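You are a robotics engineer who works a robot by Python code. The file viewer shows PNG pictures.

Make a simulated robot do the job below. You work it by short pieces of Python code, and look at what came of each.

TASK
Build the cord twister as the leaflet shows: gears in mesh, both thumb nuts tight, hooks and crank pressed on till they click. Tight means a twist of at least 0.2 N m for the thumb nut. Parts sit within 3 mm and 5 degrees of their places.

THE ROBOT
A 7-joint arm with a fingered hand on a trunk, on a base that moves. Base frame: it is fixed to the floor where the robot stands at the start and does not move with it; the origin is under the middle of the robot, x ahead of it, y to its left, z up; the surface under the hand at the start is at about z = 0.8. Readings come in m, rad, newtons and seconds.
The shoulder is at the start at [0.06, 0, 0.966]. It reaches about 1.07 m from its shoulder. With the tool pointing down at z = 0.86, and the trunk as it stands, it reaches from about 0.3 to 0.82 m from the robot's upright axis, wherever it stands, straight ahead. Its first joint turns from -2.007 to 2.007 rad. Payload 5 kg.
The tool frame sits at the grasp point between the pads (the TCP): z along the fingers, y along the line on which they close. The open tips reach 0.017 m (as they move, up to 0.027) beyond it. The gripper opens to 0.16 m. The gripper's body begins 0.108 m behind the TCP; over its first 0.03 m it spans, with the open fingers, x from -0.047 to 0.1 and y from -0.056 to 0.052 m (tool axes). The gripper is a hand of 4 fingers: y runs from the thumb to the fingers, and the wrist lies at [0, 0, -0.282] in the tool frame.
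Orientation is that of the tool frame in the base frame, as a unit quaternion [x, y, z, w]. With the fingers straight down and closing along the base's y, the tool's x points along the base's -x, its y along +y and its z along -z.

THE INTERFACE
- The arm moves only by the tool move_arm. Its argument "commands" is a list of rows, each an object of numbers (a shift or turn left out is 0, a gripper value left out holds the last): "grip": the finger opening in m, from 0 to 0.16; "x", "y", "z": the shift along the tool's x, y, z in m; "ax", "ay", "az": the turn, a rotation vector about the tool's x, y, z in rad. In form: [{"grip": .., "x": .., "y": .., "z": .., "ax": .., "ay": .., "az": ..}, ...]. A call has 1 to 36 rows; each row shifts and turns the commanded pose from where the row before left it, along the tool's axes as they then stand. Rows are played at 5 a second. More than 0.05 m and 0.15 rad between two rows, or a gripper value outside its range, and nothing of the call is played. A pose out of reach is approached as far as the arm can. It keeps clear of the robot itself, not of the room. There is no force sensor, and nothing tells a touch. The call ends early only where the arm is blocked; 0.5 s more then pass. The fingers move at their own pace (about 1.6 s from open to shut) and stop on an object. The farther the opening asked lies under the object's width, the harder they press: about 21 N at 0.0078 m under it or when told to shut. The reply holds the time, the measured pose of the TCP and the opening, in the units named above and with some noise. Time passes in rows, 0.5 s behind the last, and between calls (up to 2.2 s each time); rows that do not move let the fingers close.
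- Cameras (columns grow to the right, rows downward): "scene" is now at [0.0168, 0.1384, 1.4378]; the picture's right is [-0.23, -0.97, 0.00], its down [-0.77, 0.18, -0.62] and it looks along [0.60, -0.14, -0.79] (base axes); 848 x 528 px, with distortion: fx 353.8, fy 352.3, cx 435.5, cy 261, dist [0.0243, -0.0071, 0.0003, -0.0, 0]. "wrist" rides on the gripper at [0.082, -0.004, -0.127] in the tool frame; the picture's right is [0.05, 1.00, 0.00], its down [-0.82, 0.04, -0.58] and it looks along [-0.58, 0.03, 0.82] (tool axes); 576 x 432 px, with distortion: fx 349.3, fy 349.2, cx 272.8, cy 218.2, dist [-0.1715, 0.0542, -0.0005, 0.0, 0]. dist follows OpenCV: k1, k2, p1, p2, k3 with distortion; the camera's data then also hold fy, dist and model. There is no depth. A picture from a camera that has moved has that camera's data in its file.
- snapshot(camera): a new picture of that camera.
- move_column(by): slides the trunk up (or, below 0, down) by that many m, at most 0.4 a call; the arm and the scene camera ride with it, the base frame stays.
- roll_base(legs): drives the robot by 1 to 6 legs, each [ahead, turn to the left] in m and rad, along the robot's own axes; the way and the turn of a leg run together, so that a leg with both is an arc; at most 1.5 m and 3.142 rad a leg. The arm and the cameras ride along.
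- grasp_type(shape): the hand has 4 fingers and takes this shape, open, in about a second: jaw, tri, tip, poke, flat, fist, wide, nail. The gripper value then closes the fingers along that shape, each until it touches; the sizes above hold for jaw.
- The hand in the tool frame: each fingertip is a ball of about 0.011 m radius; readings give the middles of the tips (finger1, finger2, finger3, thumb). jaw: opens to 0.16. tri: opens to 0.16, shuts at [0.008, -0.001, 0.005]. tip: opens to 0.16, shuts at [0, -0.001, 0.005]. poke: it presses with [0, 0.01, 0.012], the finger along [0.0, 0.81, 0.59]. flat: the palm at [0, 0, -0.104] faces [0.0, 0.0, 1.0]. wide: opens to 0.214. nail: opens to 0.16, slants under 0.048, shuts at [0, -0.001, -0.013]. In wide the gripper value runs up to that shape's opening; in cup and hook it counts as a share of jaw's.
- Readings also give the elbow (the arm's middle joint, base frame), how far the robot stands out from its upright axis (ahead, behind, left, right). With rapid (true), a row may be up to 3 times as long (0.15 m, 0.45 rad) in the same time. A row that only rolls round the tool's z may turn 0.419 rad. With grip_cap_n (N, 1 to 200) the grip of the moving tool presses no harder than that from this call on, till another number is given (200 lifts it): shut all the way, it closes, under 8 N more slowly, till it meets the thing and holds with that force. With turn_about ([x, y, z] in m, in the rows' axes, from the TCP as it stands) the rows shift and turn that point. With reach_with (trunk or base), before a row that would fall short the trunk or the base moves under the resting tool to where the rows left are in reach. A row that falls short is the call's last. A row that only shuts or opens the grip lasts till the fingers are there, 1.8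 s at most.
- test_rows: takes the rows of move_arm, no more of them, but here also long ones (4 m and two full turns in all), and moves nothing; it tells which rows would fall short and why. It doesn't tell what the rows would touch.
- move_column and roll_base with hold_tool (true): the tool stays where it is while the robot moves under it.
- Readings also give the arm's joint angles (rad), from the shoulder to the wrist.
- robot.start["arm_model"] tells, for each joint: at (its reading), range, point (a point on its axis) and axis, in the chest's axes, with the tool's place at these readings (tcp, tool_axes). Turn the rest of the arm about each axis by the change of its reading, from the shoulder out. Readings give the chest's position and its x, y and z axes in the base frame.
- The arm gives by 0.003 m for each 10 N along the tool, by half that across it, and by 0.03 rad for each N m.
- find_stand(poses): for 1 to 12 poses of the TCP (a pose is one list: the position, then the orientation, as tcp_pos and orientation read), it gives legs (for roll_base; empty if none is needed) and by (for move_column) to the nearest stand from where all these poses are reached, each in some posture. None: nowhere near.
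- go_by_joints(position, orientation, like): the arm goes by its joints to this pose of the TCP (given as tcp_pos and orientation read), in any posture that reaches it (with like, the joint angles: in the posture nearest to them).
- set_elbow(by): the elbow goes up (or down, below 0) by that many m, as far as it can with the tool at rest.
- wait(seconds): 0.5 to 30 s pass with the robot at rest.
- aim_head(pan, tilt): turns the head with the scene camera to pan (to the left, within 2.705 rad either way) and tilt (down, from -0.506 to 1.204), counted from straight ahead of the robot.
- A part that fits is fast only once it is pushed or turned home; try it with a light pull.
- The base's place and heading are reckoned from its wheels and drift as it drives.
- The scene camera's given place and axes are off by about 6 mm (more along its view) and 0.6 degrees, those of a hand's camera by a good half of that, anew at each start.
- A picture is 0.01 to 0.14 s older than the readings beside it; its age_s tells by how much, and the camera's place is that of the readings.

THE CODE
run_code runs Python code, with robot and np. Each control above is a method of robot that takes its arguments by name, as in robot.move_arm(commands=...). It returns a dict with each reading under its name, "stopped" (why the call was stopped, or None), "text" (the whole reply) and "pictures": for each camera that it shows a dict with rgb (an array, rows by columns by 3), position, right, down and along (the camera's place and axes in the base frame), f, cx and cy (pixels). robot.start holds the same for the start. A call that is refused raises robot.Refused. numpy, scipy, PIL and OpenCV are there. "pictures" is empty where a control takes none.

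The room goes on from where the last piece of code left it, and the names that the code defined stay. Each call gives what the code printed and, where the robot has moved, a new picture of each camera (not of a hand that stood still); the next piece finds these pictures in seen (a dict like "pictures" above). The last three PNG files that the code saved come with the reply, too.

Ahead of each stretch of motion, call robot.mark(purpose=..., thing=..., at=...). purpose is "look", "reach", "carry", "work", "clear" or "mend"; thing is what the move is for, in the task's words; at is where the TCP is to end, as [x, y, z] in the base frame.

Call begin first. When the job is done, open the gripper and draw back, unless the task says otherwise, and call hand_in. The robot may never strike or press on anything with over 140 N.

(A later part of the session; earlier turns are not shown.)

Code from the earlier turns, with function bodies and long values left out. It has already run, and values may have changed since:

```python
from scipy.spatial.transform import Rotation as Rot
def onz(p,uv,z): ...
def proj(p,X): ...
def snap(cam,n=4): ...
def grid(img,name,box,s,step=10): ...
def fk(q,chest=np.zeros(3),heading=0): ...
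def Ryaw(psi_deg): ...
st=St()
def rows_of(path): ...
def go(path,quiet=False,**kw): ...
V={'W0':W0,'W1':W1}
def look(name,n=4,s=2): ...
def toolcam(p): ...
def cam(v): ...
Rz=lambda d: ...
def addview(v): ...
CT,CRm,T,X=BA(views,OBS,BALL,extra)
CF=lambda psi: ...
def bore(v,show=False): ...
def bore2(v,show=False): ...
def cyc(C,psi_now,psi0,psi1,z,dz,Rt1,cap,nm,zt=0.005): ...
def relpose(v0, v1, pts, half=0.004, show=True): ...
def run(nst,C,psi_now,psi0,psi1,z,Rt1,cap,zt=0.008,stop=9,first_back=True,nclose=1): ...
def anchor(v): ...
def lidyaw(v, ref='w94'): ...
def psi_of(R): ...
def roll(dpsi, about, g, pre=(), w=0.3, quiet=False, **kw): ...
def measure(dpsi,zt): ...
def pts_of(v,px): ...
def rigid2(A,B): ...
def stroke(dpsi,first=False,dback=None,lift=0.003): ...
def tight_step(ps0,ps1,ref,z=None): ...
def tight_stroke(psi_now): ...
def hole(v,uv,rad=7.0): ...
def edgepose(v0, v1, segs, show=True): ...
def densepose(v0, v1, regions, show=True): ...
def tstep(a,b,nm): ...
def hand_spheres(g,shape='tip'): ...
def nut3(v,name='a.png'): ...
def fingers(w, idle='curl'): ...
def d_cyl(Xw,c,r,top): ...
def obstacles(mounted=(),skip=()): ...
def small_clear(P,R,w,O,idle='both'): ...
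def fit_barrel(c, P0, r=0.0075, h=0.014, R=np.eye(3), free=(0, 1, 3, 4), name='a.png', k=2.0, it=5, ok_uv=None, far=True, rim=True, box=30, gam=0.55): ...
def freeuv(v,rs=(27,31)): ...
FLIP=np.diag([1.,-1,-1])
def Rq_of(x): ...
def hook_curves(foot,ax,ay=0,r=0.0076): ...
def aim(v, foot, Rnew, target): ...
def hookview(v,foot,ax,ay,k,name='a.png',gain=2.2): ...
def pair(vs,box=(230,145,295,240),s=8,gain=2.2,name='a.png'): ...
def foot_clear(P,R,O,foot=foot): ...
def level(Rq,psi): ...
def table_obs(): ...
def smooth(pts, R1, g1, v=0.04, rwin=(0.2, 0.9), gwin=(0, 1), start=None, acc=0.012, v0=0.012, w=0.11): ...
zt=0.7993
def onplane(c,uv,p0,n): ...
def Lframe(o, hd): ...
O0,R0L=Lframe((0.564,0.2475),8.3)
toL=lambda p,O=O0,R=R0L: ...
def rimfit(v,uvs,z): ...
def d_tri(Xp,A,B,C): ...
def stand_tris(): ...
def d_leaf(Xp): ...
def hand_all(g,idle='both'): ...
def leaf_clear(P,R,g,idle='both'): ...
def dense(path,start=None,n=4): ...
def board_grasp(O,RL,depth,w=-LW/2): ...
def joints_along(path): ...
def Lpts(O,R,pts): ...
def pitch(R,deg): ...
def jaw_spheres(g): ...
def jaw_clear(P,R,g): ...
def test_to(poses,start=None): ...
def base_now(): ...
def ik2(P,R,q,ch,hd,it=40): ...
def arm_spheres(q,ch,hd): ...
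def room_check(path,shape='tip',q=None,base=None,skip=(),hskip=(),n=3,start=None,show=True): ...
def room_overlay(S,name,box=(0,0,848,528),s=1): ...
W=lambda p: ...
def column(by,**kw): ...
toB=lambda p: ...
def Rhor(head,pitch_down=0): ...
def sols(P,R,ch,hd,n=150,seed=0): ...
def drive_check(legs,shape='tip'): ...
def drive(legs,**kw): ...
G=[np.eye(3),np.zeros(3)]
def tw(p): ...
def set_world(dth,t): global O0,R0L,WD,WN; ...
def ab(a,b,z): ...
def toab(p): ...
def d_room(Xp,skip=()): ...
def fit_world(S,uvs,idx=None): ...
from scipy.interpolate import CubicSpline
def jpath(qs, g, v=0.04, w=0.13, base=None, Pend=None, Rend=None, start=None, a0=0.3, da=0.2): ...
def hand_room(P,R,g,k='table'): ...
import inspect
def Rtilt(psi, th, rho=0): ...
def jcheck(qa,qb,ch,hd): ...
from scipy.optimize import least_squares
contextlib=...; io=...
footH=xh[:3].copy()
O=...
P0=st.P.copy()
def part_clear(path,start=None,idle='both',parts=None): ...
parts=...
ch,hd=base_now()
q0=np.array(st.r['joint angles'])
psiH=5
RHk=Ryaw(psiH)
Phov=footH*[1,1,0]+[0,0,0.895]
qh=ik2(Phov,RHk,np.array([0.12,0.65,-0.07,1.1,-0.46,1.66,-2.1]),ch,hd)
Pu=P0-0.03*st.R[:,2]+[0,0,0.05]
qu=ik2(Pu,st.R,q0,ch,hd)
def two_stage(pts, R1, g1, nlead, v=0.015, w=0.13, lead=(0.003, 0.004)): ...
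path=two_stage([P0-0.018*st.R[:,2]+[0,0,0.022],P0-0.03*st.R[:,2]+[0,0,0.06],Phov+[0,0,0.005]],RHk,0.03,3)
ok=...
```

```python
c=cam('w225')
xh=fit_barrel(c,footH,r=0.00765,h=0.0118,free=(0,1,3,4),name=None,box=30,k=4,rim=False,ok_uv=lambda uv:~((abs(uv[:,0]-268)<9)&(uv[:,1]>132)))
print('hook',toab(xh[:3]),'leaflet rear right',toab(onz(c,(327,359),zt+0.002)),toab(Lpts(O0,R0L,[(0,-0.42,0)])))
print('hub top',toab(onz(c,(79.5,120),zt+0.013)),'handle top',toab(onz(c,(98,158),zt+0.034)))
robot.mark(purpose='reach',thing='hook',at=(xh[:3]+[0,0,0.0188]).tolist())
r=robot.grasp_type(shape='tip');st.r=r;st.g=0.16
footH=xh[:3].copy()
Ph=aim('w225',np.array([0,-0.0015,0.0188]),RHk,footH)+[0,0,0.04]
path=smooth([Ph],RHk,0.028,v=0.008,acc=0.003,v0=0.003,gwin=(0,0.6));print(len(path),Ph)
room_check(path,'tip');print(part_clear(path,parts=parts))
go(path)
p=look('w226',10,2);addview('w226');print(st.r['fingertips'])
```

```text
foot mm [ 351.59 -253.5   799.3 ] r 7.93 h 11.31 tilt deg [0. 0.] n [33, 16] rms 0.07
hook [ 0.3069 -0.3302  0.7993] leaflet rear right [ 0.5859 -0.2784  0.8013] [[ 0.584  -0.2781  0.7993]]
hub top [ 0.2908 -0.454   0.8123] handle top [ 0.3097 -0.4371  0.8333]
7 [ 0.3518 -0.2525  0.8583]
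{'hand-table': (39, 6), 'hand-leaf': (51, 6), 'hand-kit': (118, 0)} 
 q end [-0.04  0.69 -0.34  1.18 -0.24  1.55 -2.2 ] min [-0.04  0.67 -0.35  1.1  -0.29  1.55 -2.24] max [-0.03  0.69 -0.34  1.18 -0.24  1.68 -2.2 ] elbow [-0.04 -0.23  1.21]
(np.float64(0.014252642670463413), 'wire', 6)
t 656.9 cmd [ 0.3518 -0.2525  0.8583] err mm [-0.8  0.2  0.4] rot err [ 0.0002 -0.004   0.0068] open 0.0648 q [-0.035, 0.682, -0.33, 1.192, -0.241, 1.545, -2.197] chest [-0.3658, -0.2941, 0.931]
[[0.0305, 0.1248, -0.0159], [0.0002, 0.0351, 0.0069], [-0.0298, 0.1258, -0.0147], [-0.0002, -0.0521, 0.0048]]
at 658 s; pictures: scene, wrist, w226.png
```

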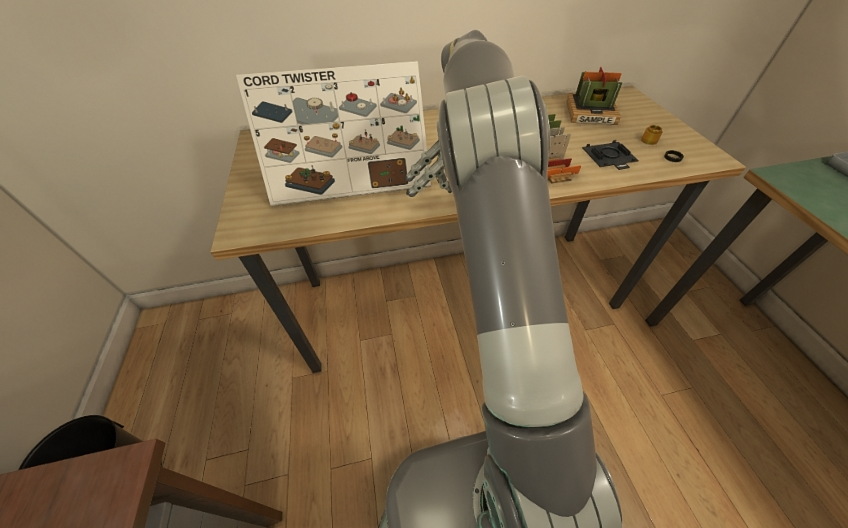

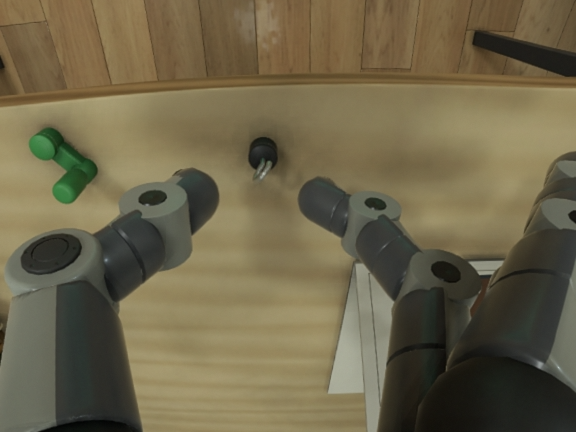

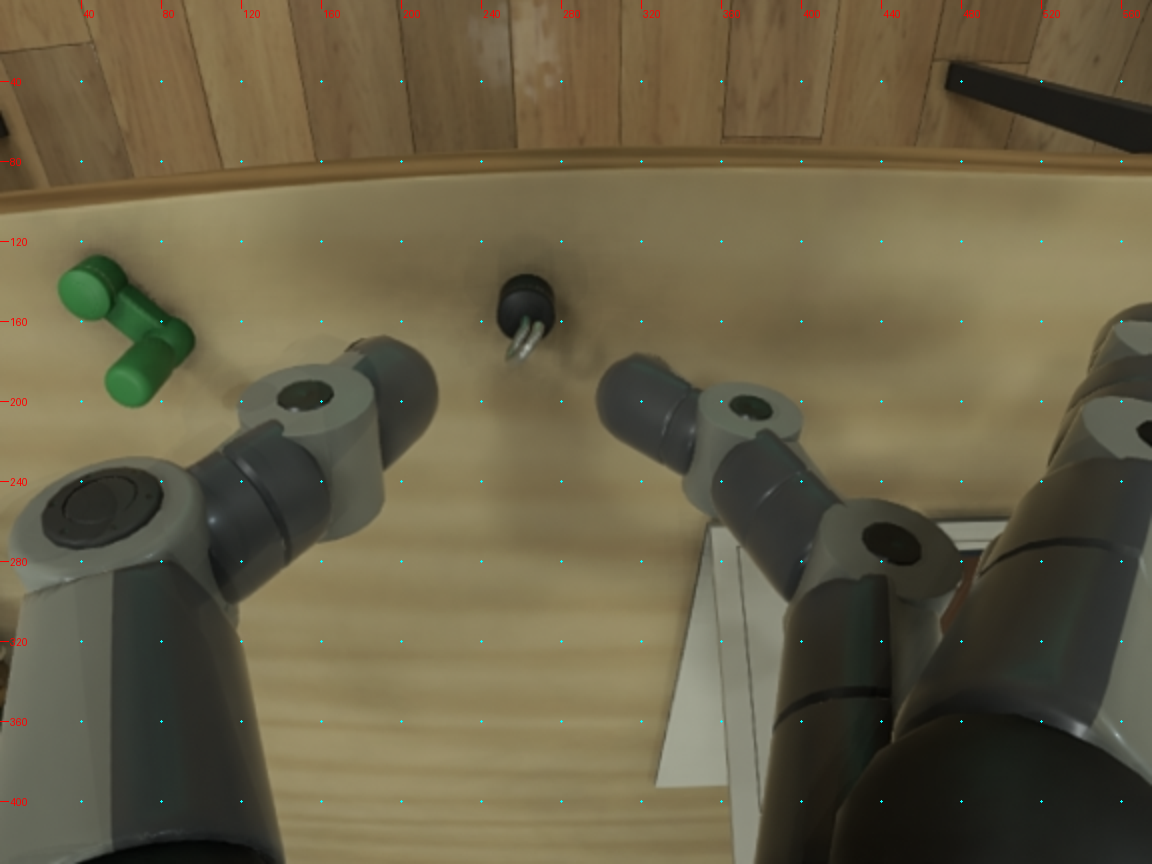

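```python
c=cam('w226')
xh=fit_barrel(c,footH,r=0.00775,h=0.0118,free=(0,1,3,4),name='a.png',box=30,k=3,rim=False,ok_uv=lambda uv:~((abs(uv[:,0]-263)<10)&(uv[:,1]>160)))
footH=xh[:3].copy()
Pg=aim('w226',np.array([0,-0.0015,0.0188]),RHk,footH);print(Pg,Pg-st.P)
path=smooth([Pg+[0,0,0.015],Pg],RHk,0.028,v=0.008,acc=0.002,v0=0.002);print(len(path))
go(path)
p=look('w227',10,2);addview('w227');print(st.r['fingertips'],T['w227'][0])
P,R=T['w227'];print('foot in tool',R.T@(footH-P))
```

```text
foot mm [ 352.13 -253.81  799.3 ] r 7.96 h 11.03 tilt deg [0. 0.] n [33, 18] rms 0.07
[ 0.3523 -0.2529  0.8182] [ 0.0005 -0.0004 -0.0401]
9
t 659.8 cmd [ 0.3523 -0.2529  0.8182] err mm [ 0.5  0.6 -0.1] rot err [ 0.0002 -0.004   0.0068] open 0.0285 q [-0.028, 0.712, -0.314, 1.243, -0.199, 1.44, -2.162] chest [-0.3659, -0.2941, 0.931]
[[0.0305, 0.1248, -0.0159], [-0.0001, 0.0237, 0.0063], [-0.0305, 0.1226, -0.0135], [0.0005, -0.027, 0.0043]] [ 0.3524 -0.2525  0.8185]
foot in tool [ 0.0005 -0.0013  0.0192]
at 660 s; pictures: scene, wrist, a.png, w227.png
```

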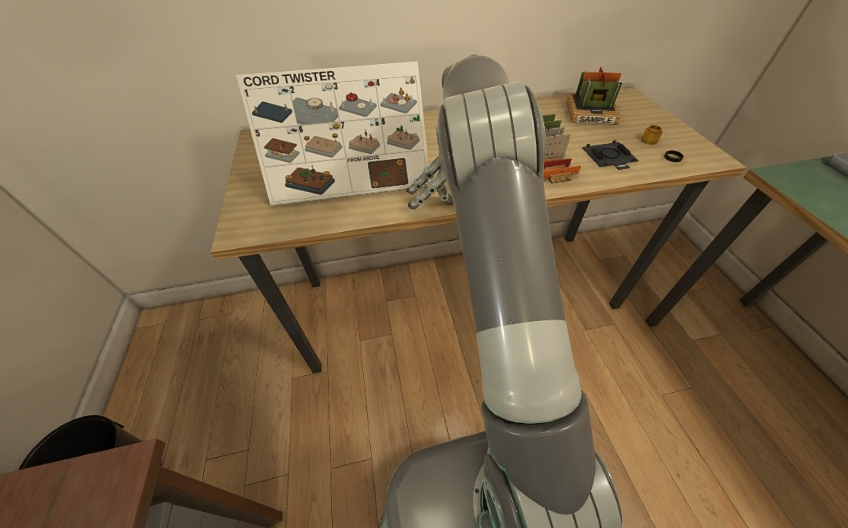

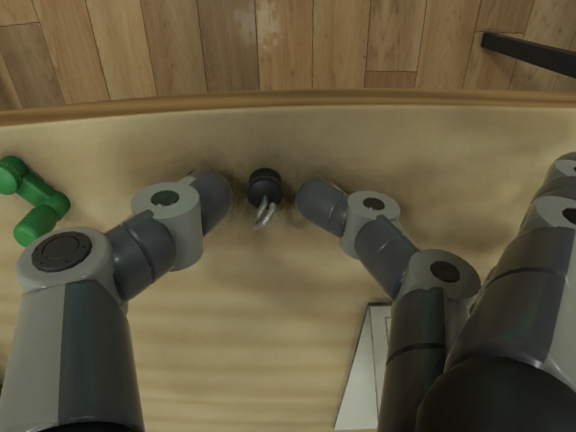

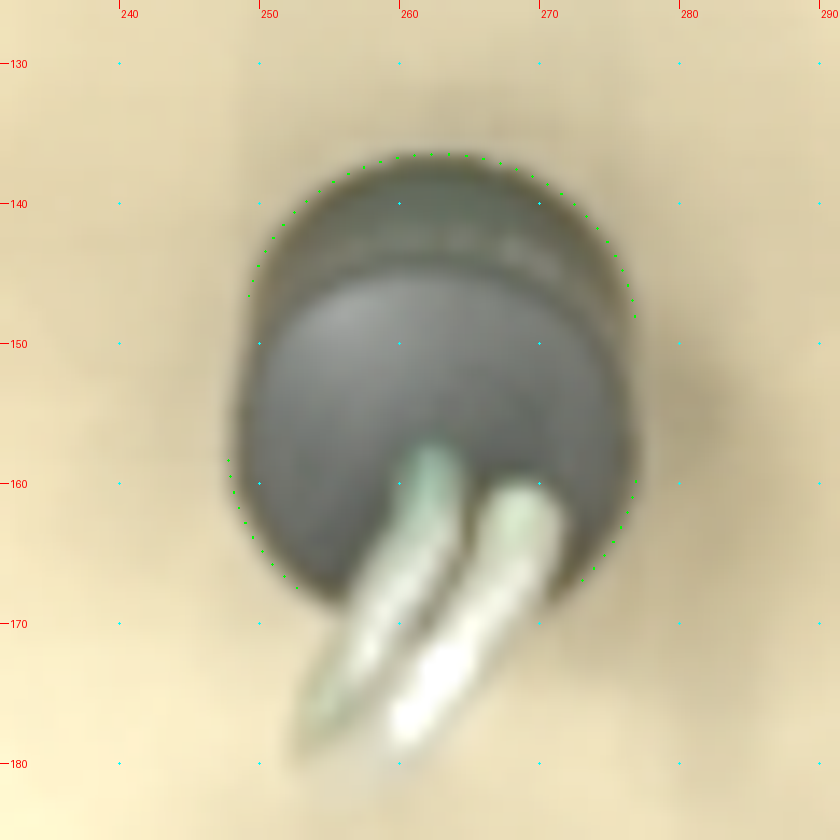

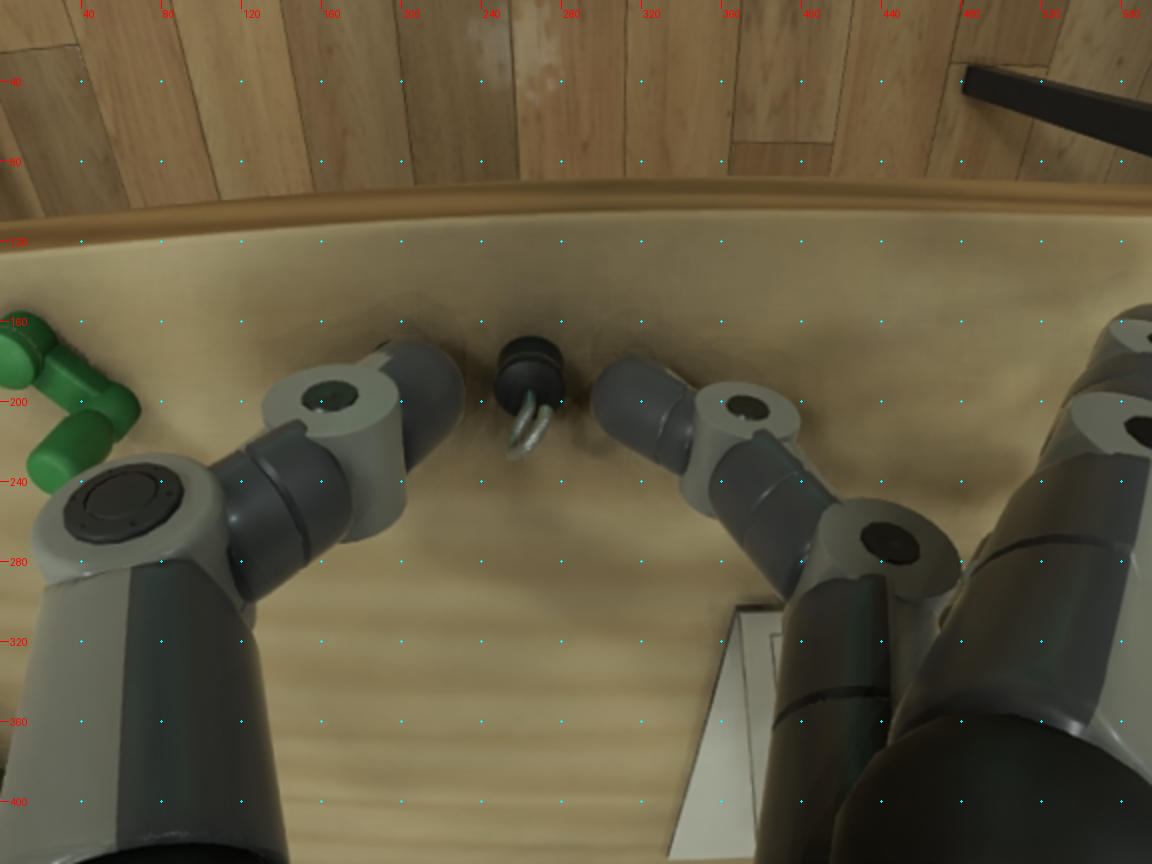

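```python
for z in (zt-0.002,zt,zt+0.002,zt+0.004):
    out=[]
    for v in ('w224','w225','w226','w227'):
        c=cam(v);d=(footH-c['position']);f0=c['position']+d*(z-c['position'][2])/d[2];u=proj(c,f0+[0,0,0.012])
        with contextlib.redirect_stdout(io.StringIO()):
            y=fit_barrel(c,f0,r=0.0078,h=0.0115,free=(0,1,3,4),name=None,k=3,rim=False,ok_uv=(lambda uv:~((abs(uv[:,0]-u[0])<11)&(uv[:,1]>u[1]))) if v!='w224' else (lambda uv:~((abs(uv[:,0]-261)<5)&(uv[:,1]<210))))
        out.append(np.round([y[0]*1e3,y[1]*1e3,y[3]*1e3],2))
    print(round(z,4),out)
```

```text
0.7973 [array([ 354.19, -255.97,    8.11]), array([ 352.27, -253.42,    7.97]), array([ 353.05, -253.75,    8.06]), array([ 352.97, -252.51,    8.04])]
0.7993 [array([ 352.58, -254.92,    7.96]), array([ 351.54, -253.5 ,    7.89]), array([ 352.14, -253.81,    7.97]), array([ 351.87, -252.61,    7.95])]
0.8013 [array([ 350.97, -253.87,    7.82]), array([ 350.83, -253.57,    7.82]), array([ 351.25, -253.88,    7.88]), array([ 350.71, -252.72,    7.82])]
0.8033 [array([ 349.37, -252.82,    7.68]), array([ 350.09, -253.65,    7.75]), array([ 350.35, -253.94,    7.8 ]), array([ 349.59, -252.82,    7.72])]
at 660 s; pictures: none, as the robot has not moved
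```

```python
robot.mark(purpose='reach',thing='hook',at=st.P.tolist())
go([(st.P,st.R,0.0)],grip_cap_n=6)
print(st.r['fingertips'])
p=look('w228',10,0);addview('w228')
im=(255*(p['rgb']/255.)**0.6).astype(np.uint8)
grid(im,'z1.png',(215,145,315,245),9,step=10)
```

```text
t 660.5 cmd [ 0.3523 -0.2529  0.8182] err mm [0.4 0.7 0.1] rot err [-0.0018 -0.0041  0.0068] open 0.0145 q [-0.03, 0.712, -0.314, 1.243, -0.199, 1.44, -2.162] chest [-0.3659, -0.2941, 0.931]
[[0.0305, 0.1248, -0.0159], [-0.0002, 0.0163, 0.0053], [-0.0305, 0.1226, -0.0135], [0.0001, -0.0202, 0.0041]]
at 660 s; pictures: scene, wrist, z1.png
```

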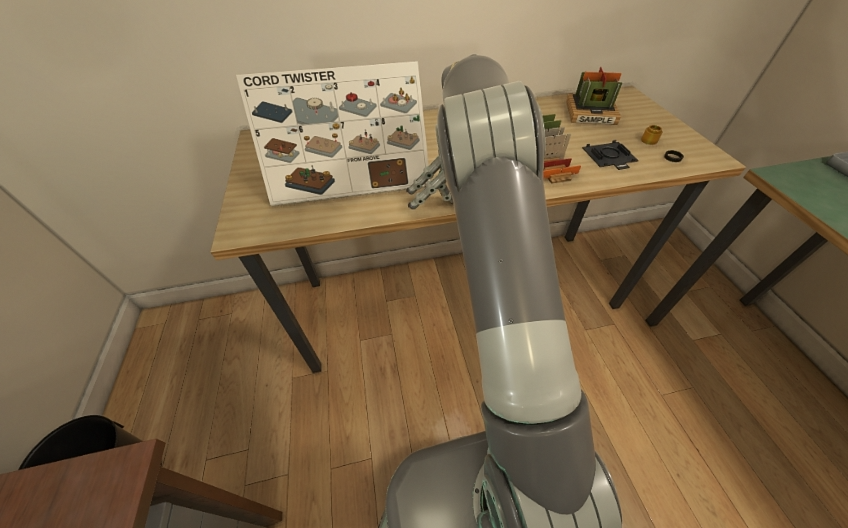

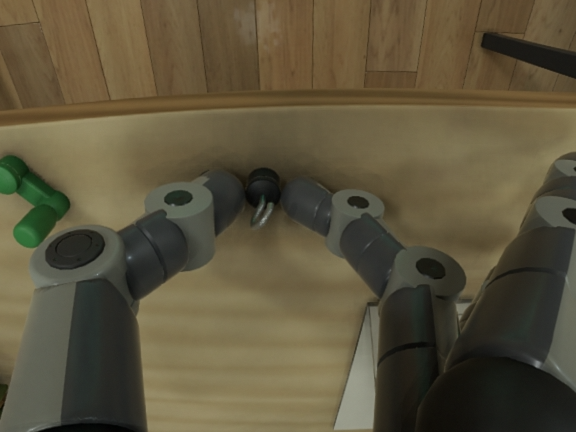

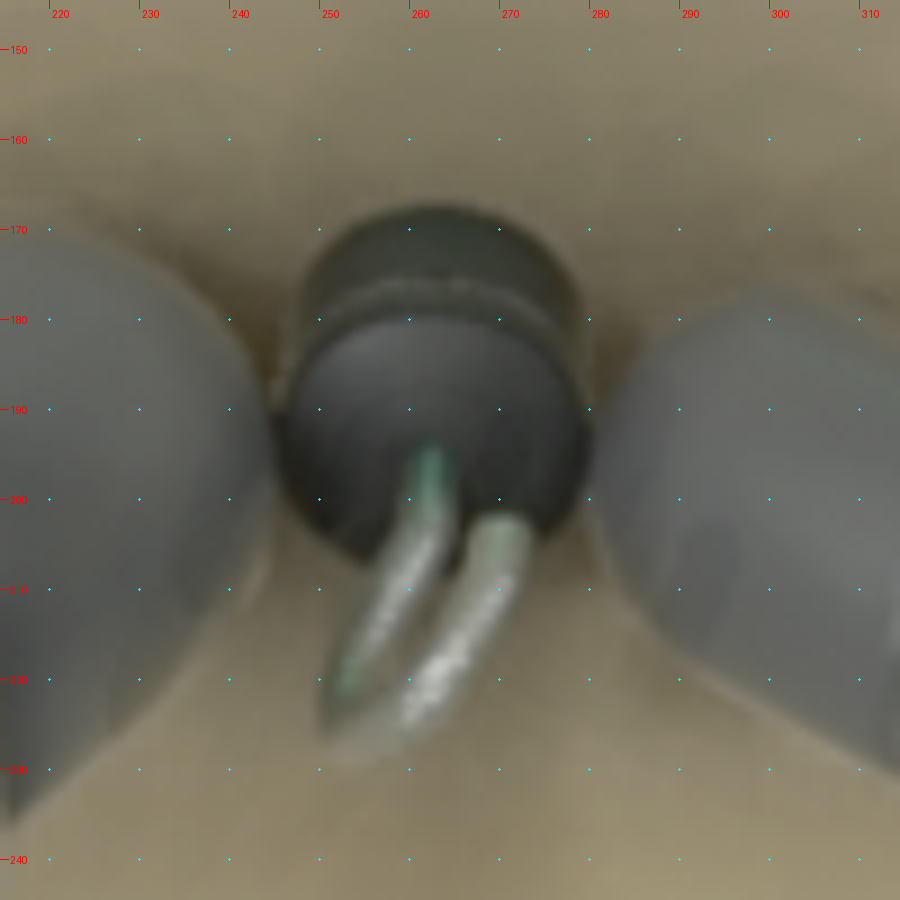

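```python
robot.mark(purpose='carry',thing='hook',at=(st.P+[0,0,0.33]).tolist())
column(0.33)
p=look('w229',8,2);addview('w229');print(st.r['opening'],st.r['fingertips'],st.r['joint angles'])
S20=snap('scene',4)
legs=[[0.385,np.radians(19)]]
drive_check(legs)
ch,hd=base_now();dl,dh=legs[0];ch2=ch+dl*np.sinc(dh/2/np.pi)*np.array([np.cos(hd+dh/2),np.sin(hd+dh/2),0]);P2,R2,_,_=fk(np.array(st.r['joint angles']),ch2,hd+dh);print(toab(ch2),toab(P2))
```

```text
chest [-0.3651, -0.2931, 1.261] tcp [0.3527, -0.2527, 1.1474]
0.0123 [[0.0301, 0.1099, -0.004], [-0.0002, 0.0158, 0.0065], [-0.0301, 0.1126, -0.0047], [0.0001, -0.0189, 0.0042]] [-0.04, 0.716, -0.335, 1.244, -0.182, 1.438, -2.171]
{'arm-wall': 95, 'hand-wall': 93, 'hand-leaf': 55, 'base-legFL': 124, 'base-desk': 99}
[-0.027  -0.1646  1.261 ] [ 0.6787 -0.0246  1.1473]
at 665 s; pictures: scene, wrist, w229.png
```

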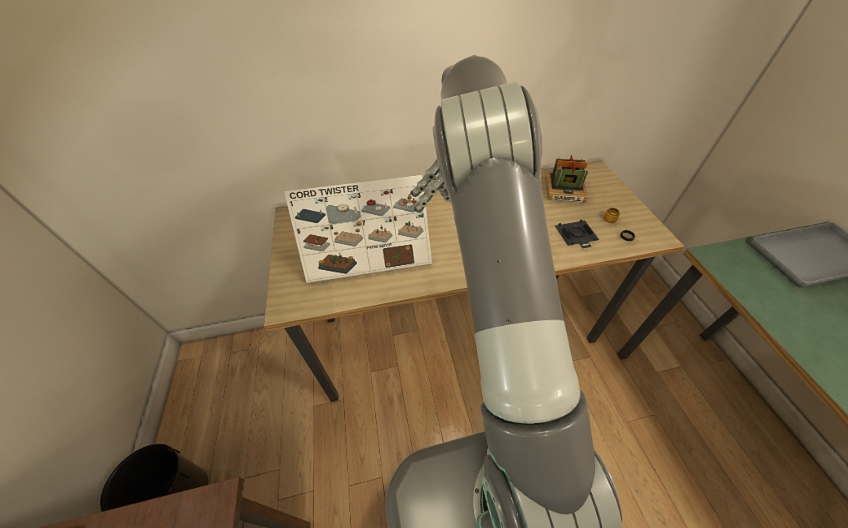

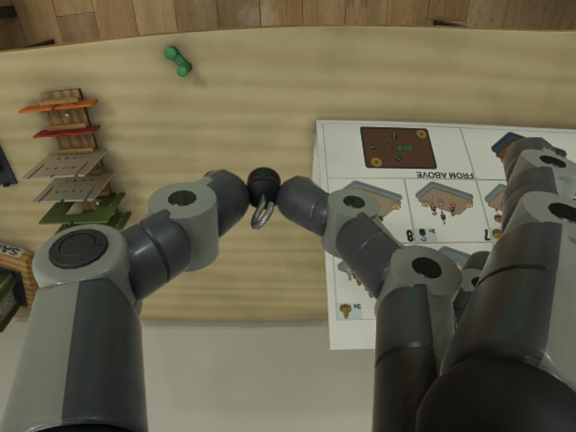

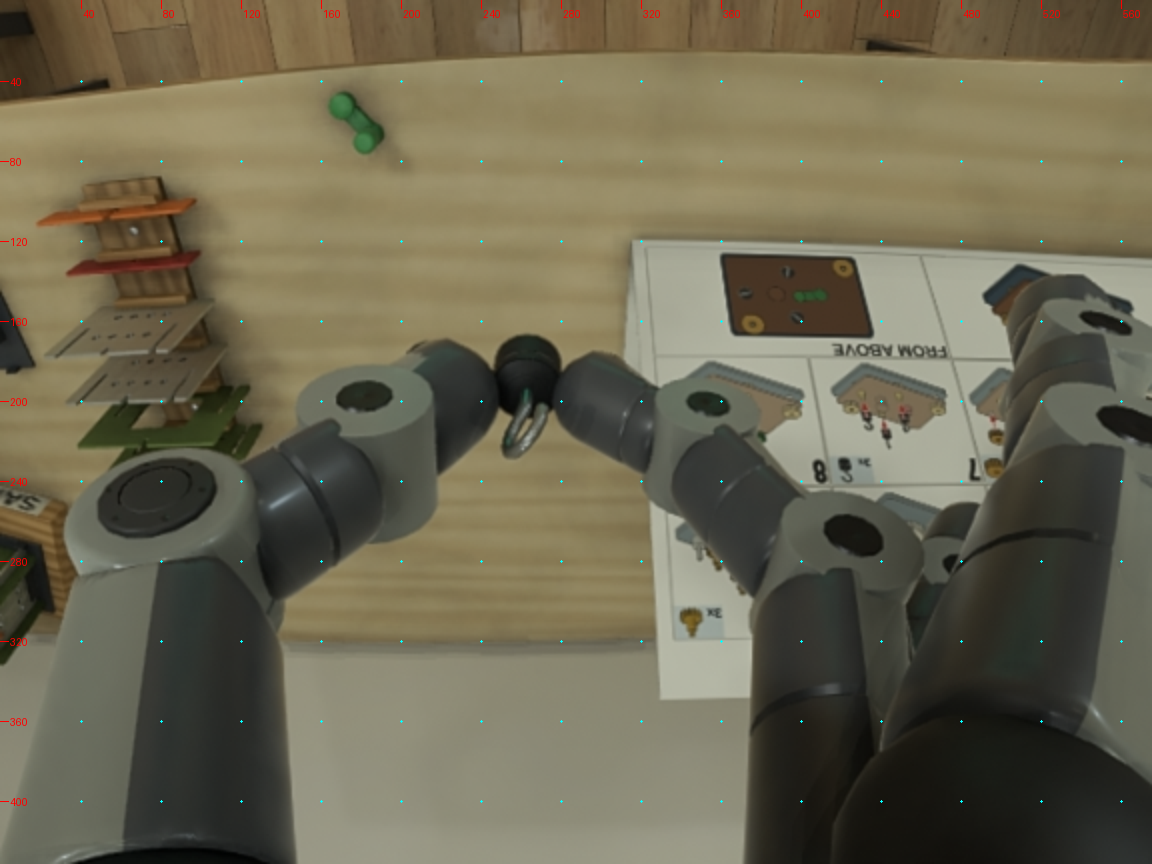

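```python
c=cam('w229');tp=Lpts(O0,R0L,[(-0.036,-0.42,0.27),(-0.194,-0.42,0.003)]);print(proj(c,tp),'seen (329.5,349),(315.5,119.5)')
legs=[[0.37,np.radians(19.5)]]
dl,dh=legs[0];ch2=ch+dl*np.sinc(dh/2/np.pi)*np.array([np.cos(hd+dh/2),np.sin(hd+dh/2),0]);P2,R2,_,_=fk(np.array(st.r['joint angles']),ch2,hd+dh);print(toab(ch2),toab(P2))
if drive_check(legs)>0.045 and np.abs(proj(c,tp)[0]-(329.5,349)).max()<12:
    robot.mark(purpose='carry',thing='hook',at=P2.tolist())
    drive(legs)
    p=look('w230',8,2);addview('w230');print(st.r['opening'],toab(st.P))
    S21=snap('scene',4);room_overlay(S21,'a.png',s=2)
```

```text
[[331.1197 356.1704]
 [315.627  117.1554]] seen (329.5,349),(315.5,119.5)
[-0.0421 -0.1657  1.261 ] [ 0.6624 -0.0196  1.1473]
{'arm-wall': 111, 'hand-wall': 109, 'hand-leaf': 55, 'base-legFL': 134, 'base-desk': 98}
base [-0.0275, -0.1626, 0.54] tcp [0.6396, 0.1174, 1.1474] 668.0
0.0123 [ 0.6603 -0.0209  1.1474]
at 668 s; pictures: scene, wrist, w230.png, a.png
```

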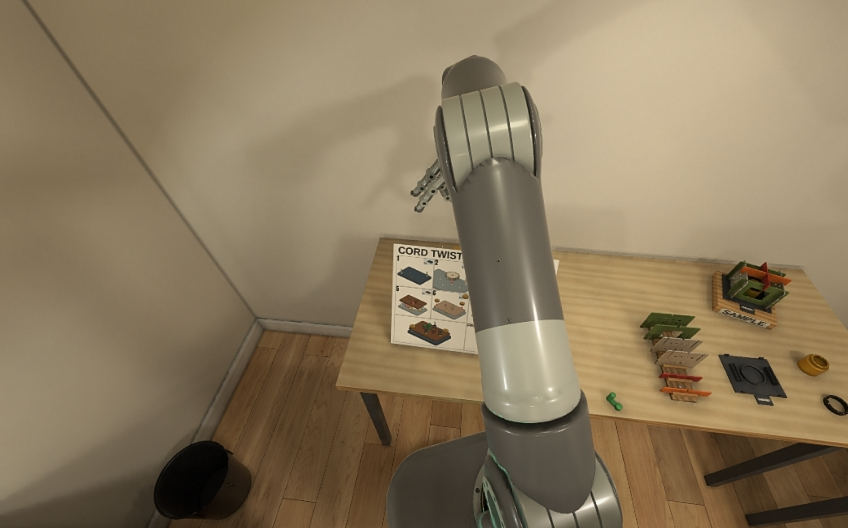

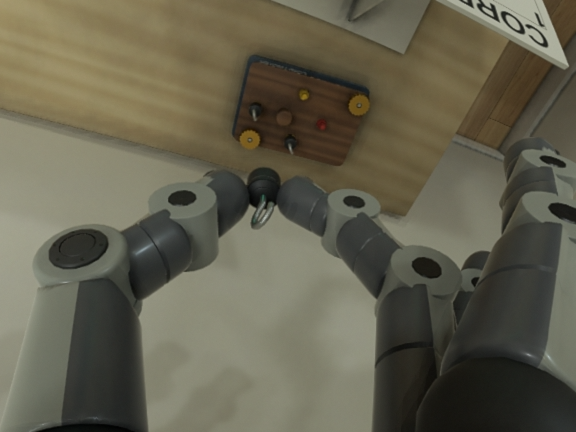

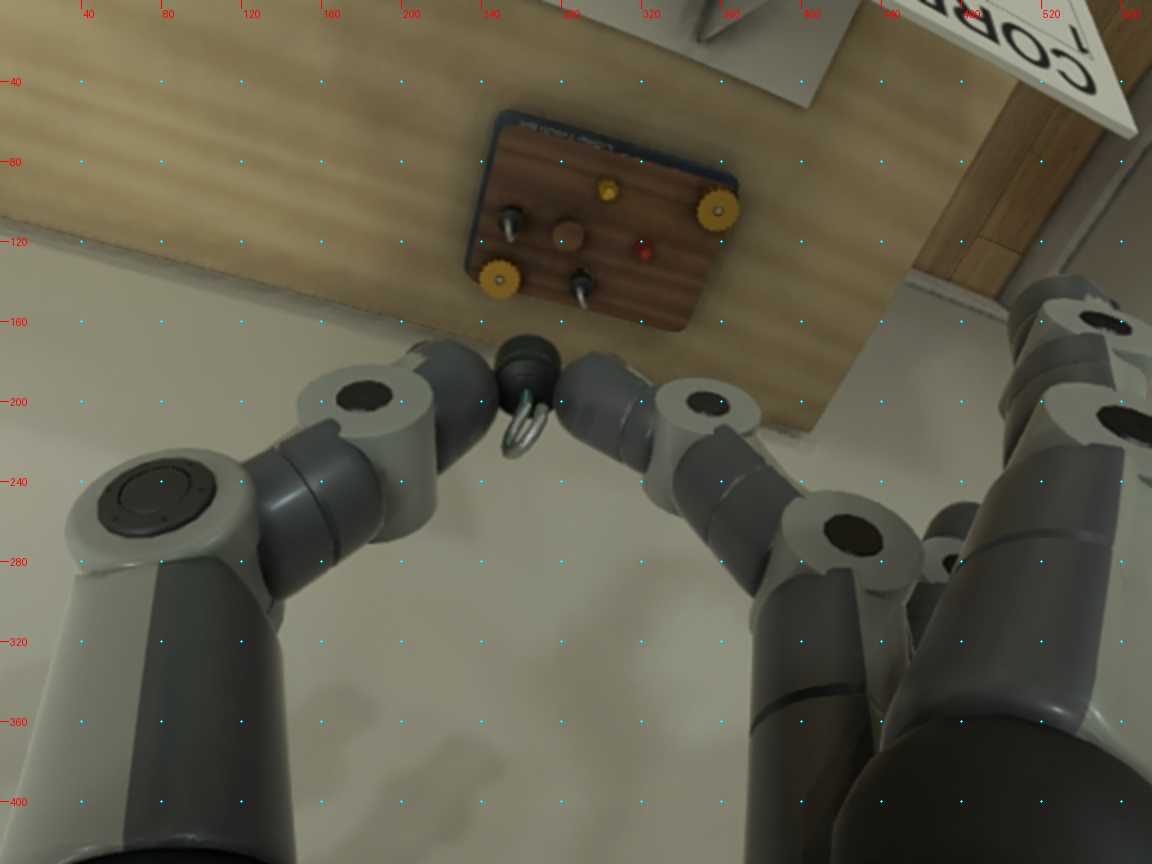

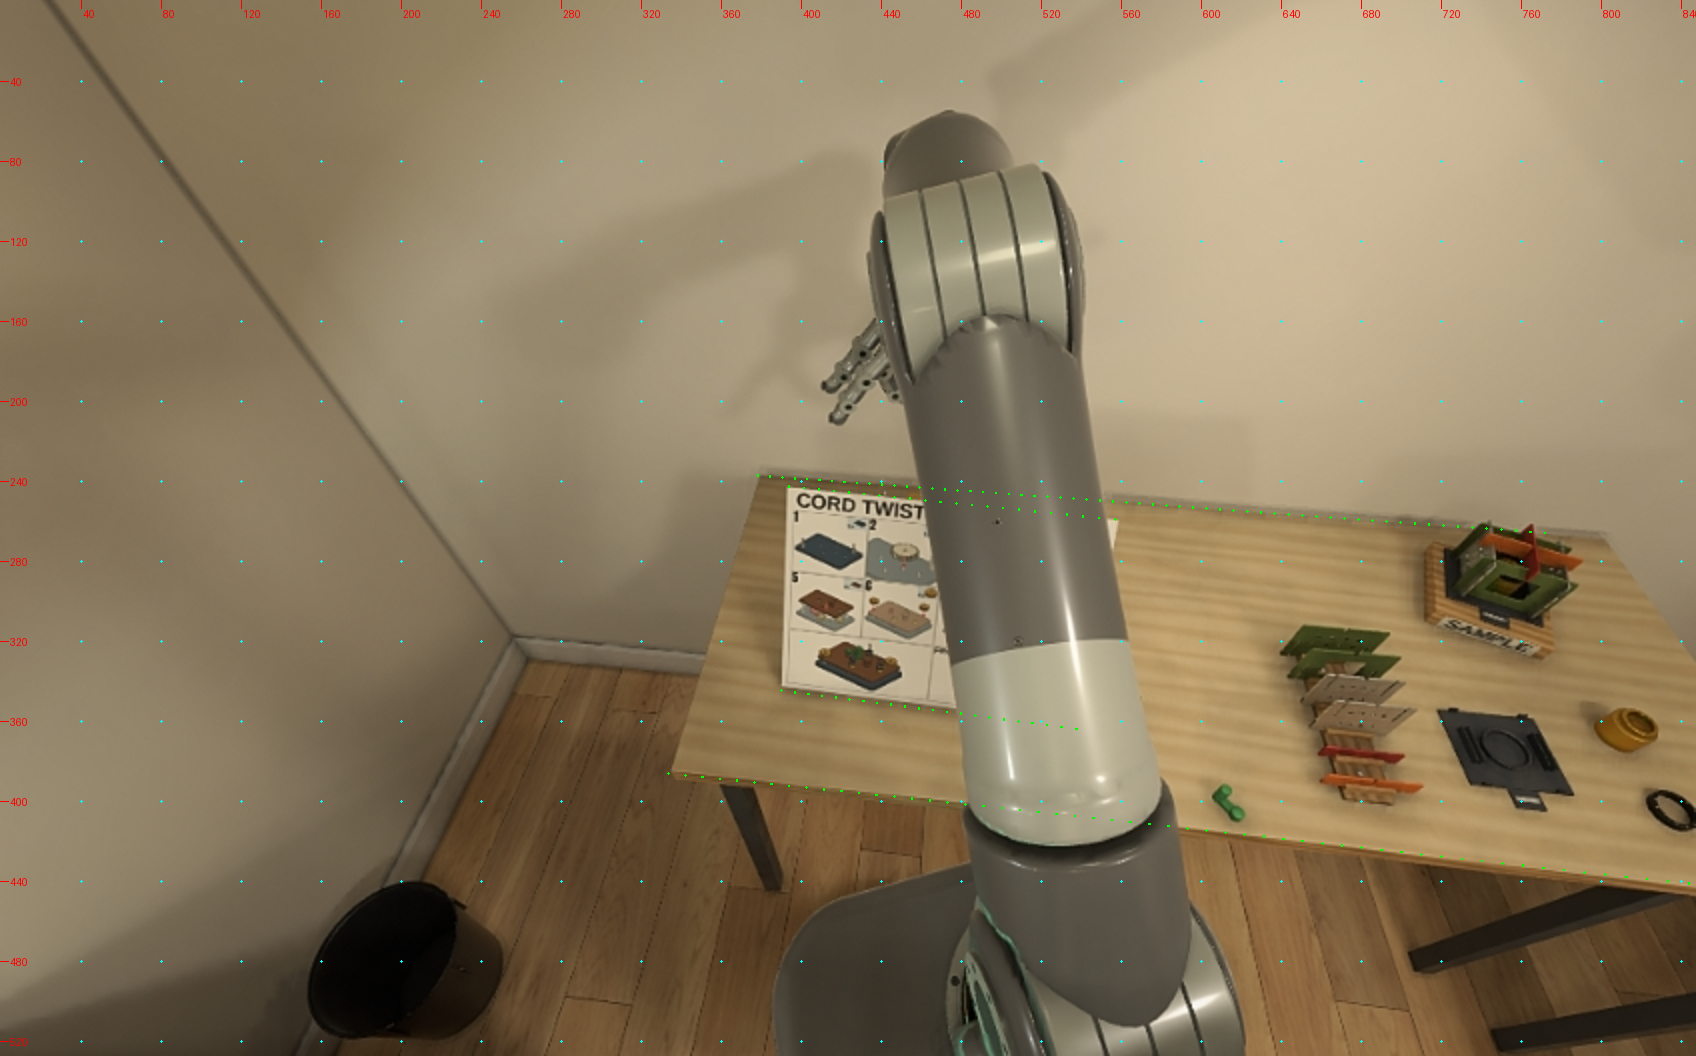

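```python
c=cam('w230')
pts={'studN':X['studN'],'studF':X['studF'],'tipN':X['tipN'],'tipR':X['tipR'],'knob':X['pinC']*[1,1,0]+[0,0,0.85]}
print({k:np.round(proj(c,v),1) for k,v in pts.items()},proj(c,Lpts(O0,R0L,[(0,0,0.003),(-0.036,0,0.271)])),proj(c,ab(0.843,0.277,zt)))
grid(V['w230']['rgb'],'z1.png',(225,45,385,175),8,step=10)
```

```text
{'studN': array([359.1, 103.5]), 'studF': array([249.5, 138.1]), 'tipN': array([304.3,  95.1]), 'tipR': array([322.5, 125.5]), 'knob': array([283.3, 116.8])} [[404.5245  53.2501]
 [570.1475  76.9168]] [406.4463 222.2674]
at 668 s; pictures: z1.png
```

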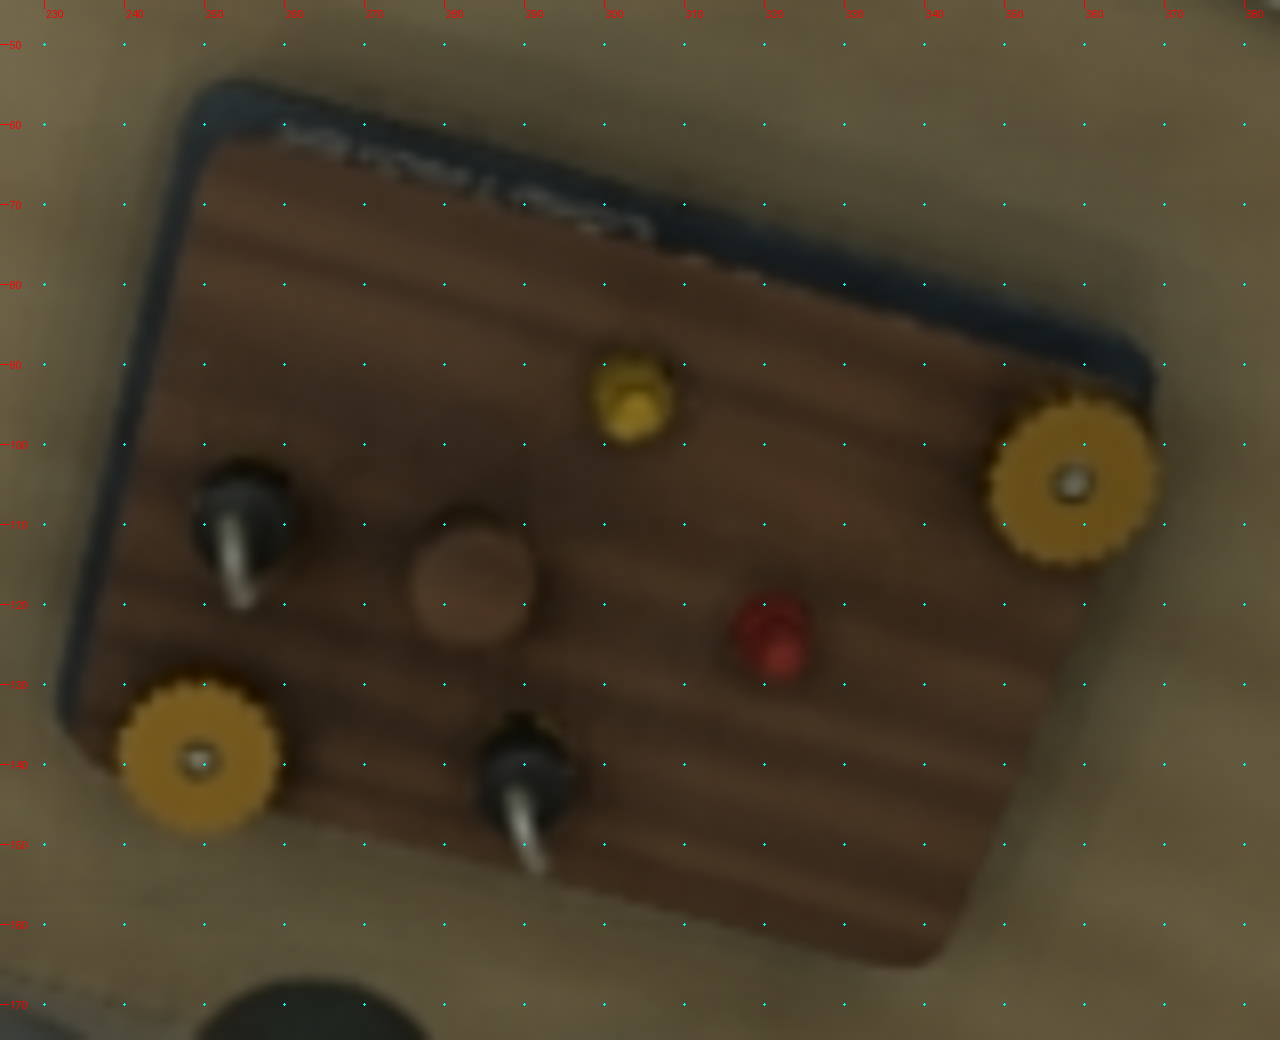

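```python
def refit_world(v,obs):
    c=cam(v);P={k:(X[k] if k!='knob' else X['pinC']*[1,1,0]+[0,0,0.85]) for k in obs};m=X['pinC']*[1,1,0]
    def f(x): return np.concatenate([proj(c,(P[k]-m)@Rz(np.degrees(x[0])).T+m+[x[1],x[2],0])-obs[k] for k in obs]+[[x[0]/0.01]])
    so=least_squares(f,np.zeros(3),x_scale=0.001);x=so.x;Rr=Rz(np.degrees(x[0]));print('turn',np.degrees(x[0]),'shift',x[1:],'res',np.round(so.fun[:-1],1))
    set_world(np.arctan2(G[0][1,0],G[0][0,0])+x[0],Rr@(G[1]-m)+m+[x[1],x[2],0])
refit_world('w230',{'studN':(358.7,104.9),'studF':(249.3,139.5),'tipN':(303.8,96.3),'tipR':(322.1,126.6),'knob':(283.6,117.8)})
def yawpath(pts,psi0,psi1,g1,v=0.02,w=0.135,rwin=(0,1),start=None,acc=0.004,v0=0.004,gwin=(0,1),Rend=None):
    P0,R0,g0=start if start else (st.P,st.R,st.g)
    Q=np.array([P0,*pts]);d=np.r_[0,np.cumsum(np.linalg.norm(np.diff(Q,axis=0),axis=1)**0.5)]
    C=CubicSpline(d,Q,bc_type='natural')(np.linspace(0,d[-1],600));L=np.r_[0,np.cumsum(np.linalg.norm(np.diff(C,axis=0),axis=1))]
    s=L/L[-1];u=np.clip((s-rwin[0])/(rwin[1]-rwin[0]),0,1);fr=0.75*u+0.25*(3*u*u-2*u**3);ang=np.radians(abs(psi1-psi0))
    cst=np.r_[0,np.cumsum(np.maximum(np.diff(L)/v,np.diff(fr)*ang/w))];n=2;a0,da=v0/v,acc/v
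    while True:
        i=np.arange(n);stp=np.minimum(np.minimum(a0+da*i,a0+da*i[::-1]),1)
        if stp.sum()>=cst[-1]: break
        n+=1
    k=np.interp(np.cumsum(stp)/stp.sum()*cst[-1],cst,np.arange(600));ii=np.arange(600)
    e0=Rot.from_matrix(Ryaw(psi0).T@R0).as_rotvec();e1=Rot.from_matrix(Ryaw(psi1).T@Rend).as_rotvec() if Rend is not None else np.zeros(3);out=[]
    for kk in k:
        f=np.interp(kk,ii,fr);a=np.interp(kk,ii,s)
        out.append((np.array([np.interp(kk,ii,C[:,j]) for j in range(3)]),Ryaw(psi0+(psi1-psi0)*f)@Rot.from_rotvec(e0*(1-a)+e1*a).as_matrix(),g0+(g1-g0)*np.clip((a-gwin[0])/(gwin[1]-gwin[0]),0,1)))
    return out
psi0=np.degrees(np.arctan2(st.R[1,1],st.R[0,1]))-90;print(psi0,toab(st.P))
tc=toolcam(V['w230'])
xf=fit_barrel(tc,np.array([0,-0.002,0.0185]),r=0.0078,h=0.0118,R=FLIP,free=(0,1,5,6),name='a.png',box=40,k=2.5,rim=False,ok_uv=freeuv)
psiN=-174
PN=X['tipN']*[1,1,0]+[0,0,0.885]
path=yawpath([ab(0.655,-0.002,1.08),ab(0.667,0.018,0.985),PN],psi0,psiN,0.0,rwin=(0,0.8))
print(len(path));room_check(path,'tip',hskip=('twister',))
O=obstacles(('E','F'),('N',));print(min((small_clear(P,R,0.0155,O) for P,R,g in dense(path)),key=lambda t:t[0]))
print(robot.test_rows(commands=rows_of(path))['text'])
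```

```text
turn -0.007262152422536226 shift [0.0015 0.0005] res [ 0.  -0.2  0.1 -0.2  0.2  0.1  0.2  0.1 -0.5  0.2]
24.95786307865069 [ 0.6587 -0.0212  1.1474]
Traceback (most recent call last):
  File "code321", line 25, in <module>
    xf=fit_barrel(tc,np.array([0,-0.002,0.0185]),r=0.0078,h=0.0118,R=FLIP,free=(0,1,5,6),name='a.png',box=40,k=2.5,rim=False,ok_uv=freeuv)
  File "code204", line 16, in fit_barrel
    if ok_uv is not None: ok&=ok_uv(uv)
                              ~~~~~^^^^
  File "code206", line 6, in freeuv
    c=toolcam(V[v]);ft=np.array(V[v]['r']['fingertips'])[[1,3]];fu=proj(c,ft)
              ~^^^
TypeError: unhashable type: 'numpy.ndarray'
at 668 s; pictures: none, as the robot has not moved
```

```python
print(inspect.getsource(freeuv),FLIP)
xf=fit_barrel(tc,np.array([0,-0.002,0.0185]),r=0.0078,h=0.0118,R=FLIP,free=(0,1,5,6),name='a.png',box=40,k=2.5,rim=False,ok_uv=freeuv('w230'))
psiN=-174
PN=X['tipN']*[1,1,0]+[0,0,0.885]
path=yawpath([ab(0.655,-0.002,1.08),ab(0.667,0.018,0.985),PN],psi0,psiN,0.0,rwin=(0,0.8))
print(len(path));room_check(path,'tip',hskip=('twister',))
O=obstacles(('E','F'),('N',));print(min((small_clear(P,R,0.0155,O) for P,R,g in dense(path)),key=lambda t:t[0]))
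print(robot.test_rows(commands=rows_of(path))['text'])
```

```text
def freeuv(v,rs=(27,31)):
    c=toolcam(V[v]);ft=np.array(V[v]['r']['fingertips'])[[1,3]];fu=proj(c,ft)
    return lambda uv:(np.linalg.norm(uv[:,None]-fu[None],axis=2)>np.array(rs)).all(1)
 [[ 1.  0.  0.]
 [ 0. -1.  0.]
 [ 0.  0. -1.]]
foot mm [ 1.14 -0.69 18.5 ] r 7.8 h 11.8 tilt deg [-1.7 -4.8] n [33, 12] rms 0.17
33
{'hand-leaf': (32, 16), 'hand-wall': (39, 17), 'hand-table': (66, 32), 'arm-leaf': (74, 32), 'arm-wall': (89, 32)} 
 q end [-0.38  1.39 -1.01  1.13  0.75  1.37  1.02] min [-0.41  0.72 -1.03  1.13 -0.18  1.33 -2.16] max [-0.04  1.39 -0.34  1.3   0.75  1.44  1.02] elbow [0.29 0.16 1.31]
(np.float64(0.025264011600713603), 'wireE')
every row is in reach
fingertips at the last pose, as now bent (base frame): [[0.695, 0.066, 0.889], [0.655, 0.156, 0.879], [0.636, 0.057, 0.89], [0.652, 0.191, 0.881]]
at 668 s; pictures: scene, wrist, a.png
```

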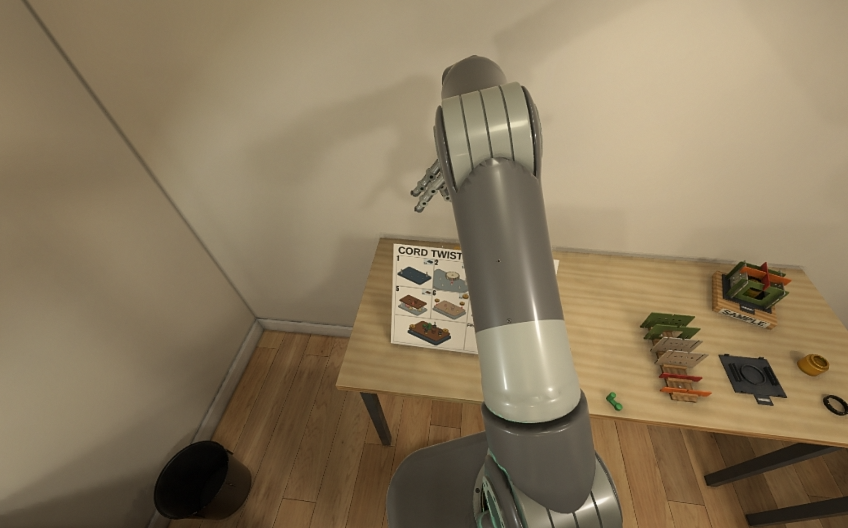

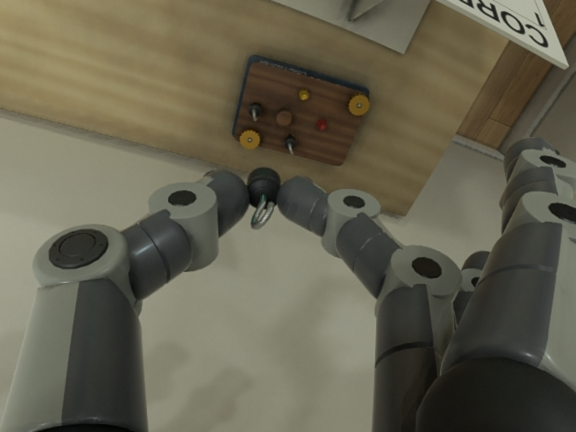

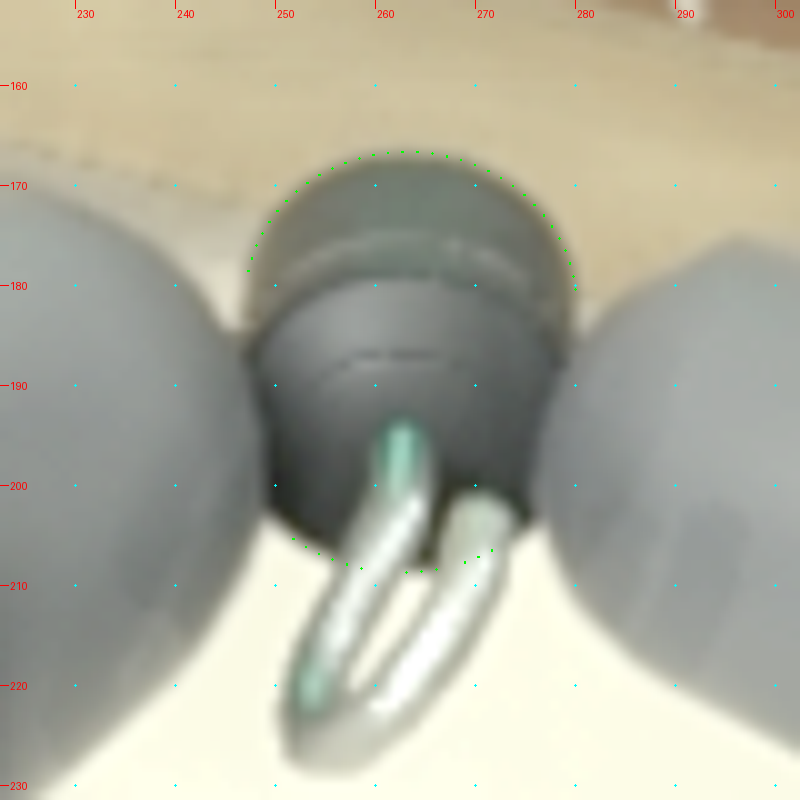

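```python
robot.mark(purpose='carry',thing='hook',at=(X['tipN']*[1,1,0]+[0,0,0.856]).tolist())
go(path)
p=look('w231',12,2);addview('w231');print(st.r['elbow'],st.r['fingertips'])
c=cam('w231');print({k:np.round(proj(c,X[k]),1) for k in ('studN','studF','tipN','tipR','tipE','tipF')})
```

```text
t 674.9 cmd [0.654  0.1716 0.885 ] err mm [-1.2  0.8  0.1] rot err [-0.0042  0.0038 -0.0047] open 0.0114 q [-0.377, 1.386, -0.993, 1.124, 0.73, 1.367, 1.033] chest [-0.0249, -0.1616, 1.2596]
[0.2856, 0.1546, 1.3113] [[0.0305, 0.1088, -0.0026], [-0.0002, 0.0158, 0.0065], [-0.0306, 0.109, -0.0038], [0.0001, -0.0189, 0.0042]]
{'studN': array([143.8, 183.9]), 'studF': array([370.2,   2.1]), 'tipN': array([265.2, 161.9]), 'tipR': array([189.6, 109.8]), 'tipE': array([372.2,  95.8]), 'tipF': array([252.2,  34.1])}
at 675 s; pictures: scene, wrist, w231.png
```

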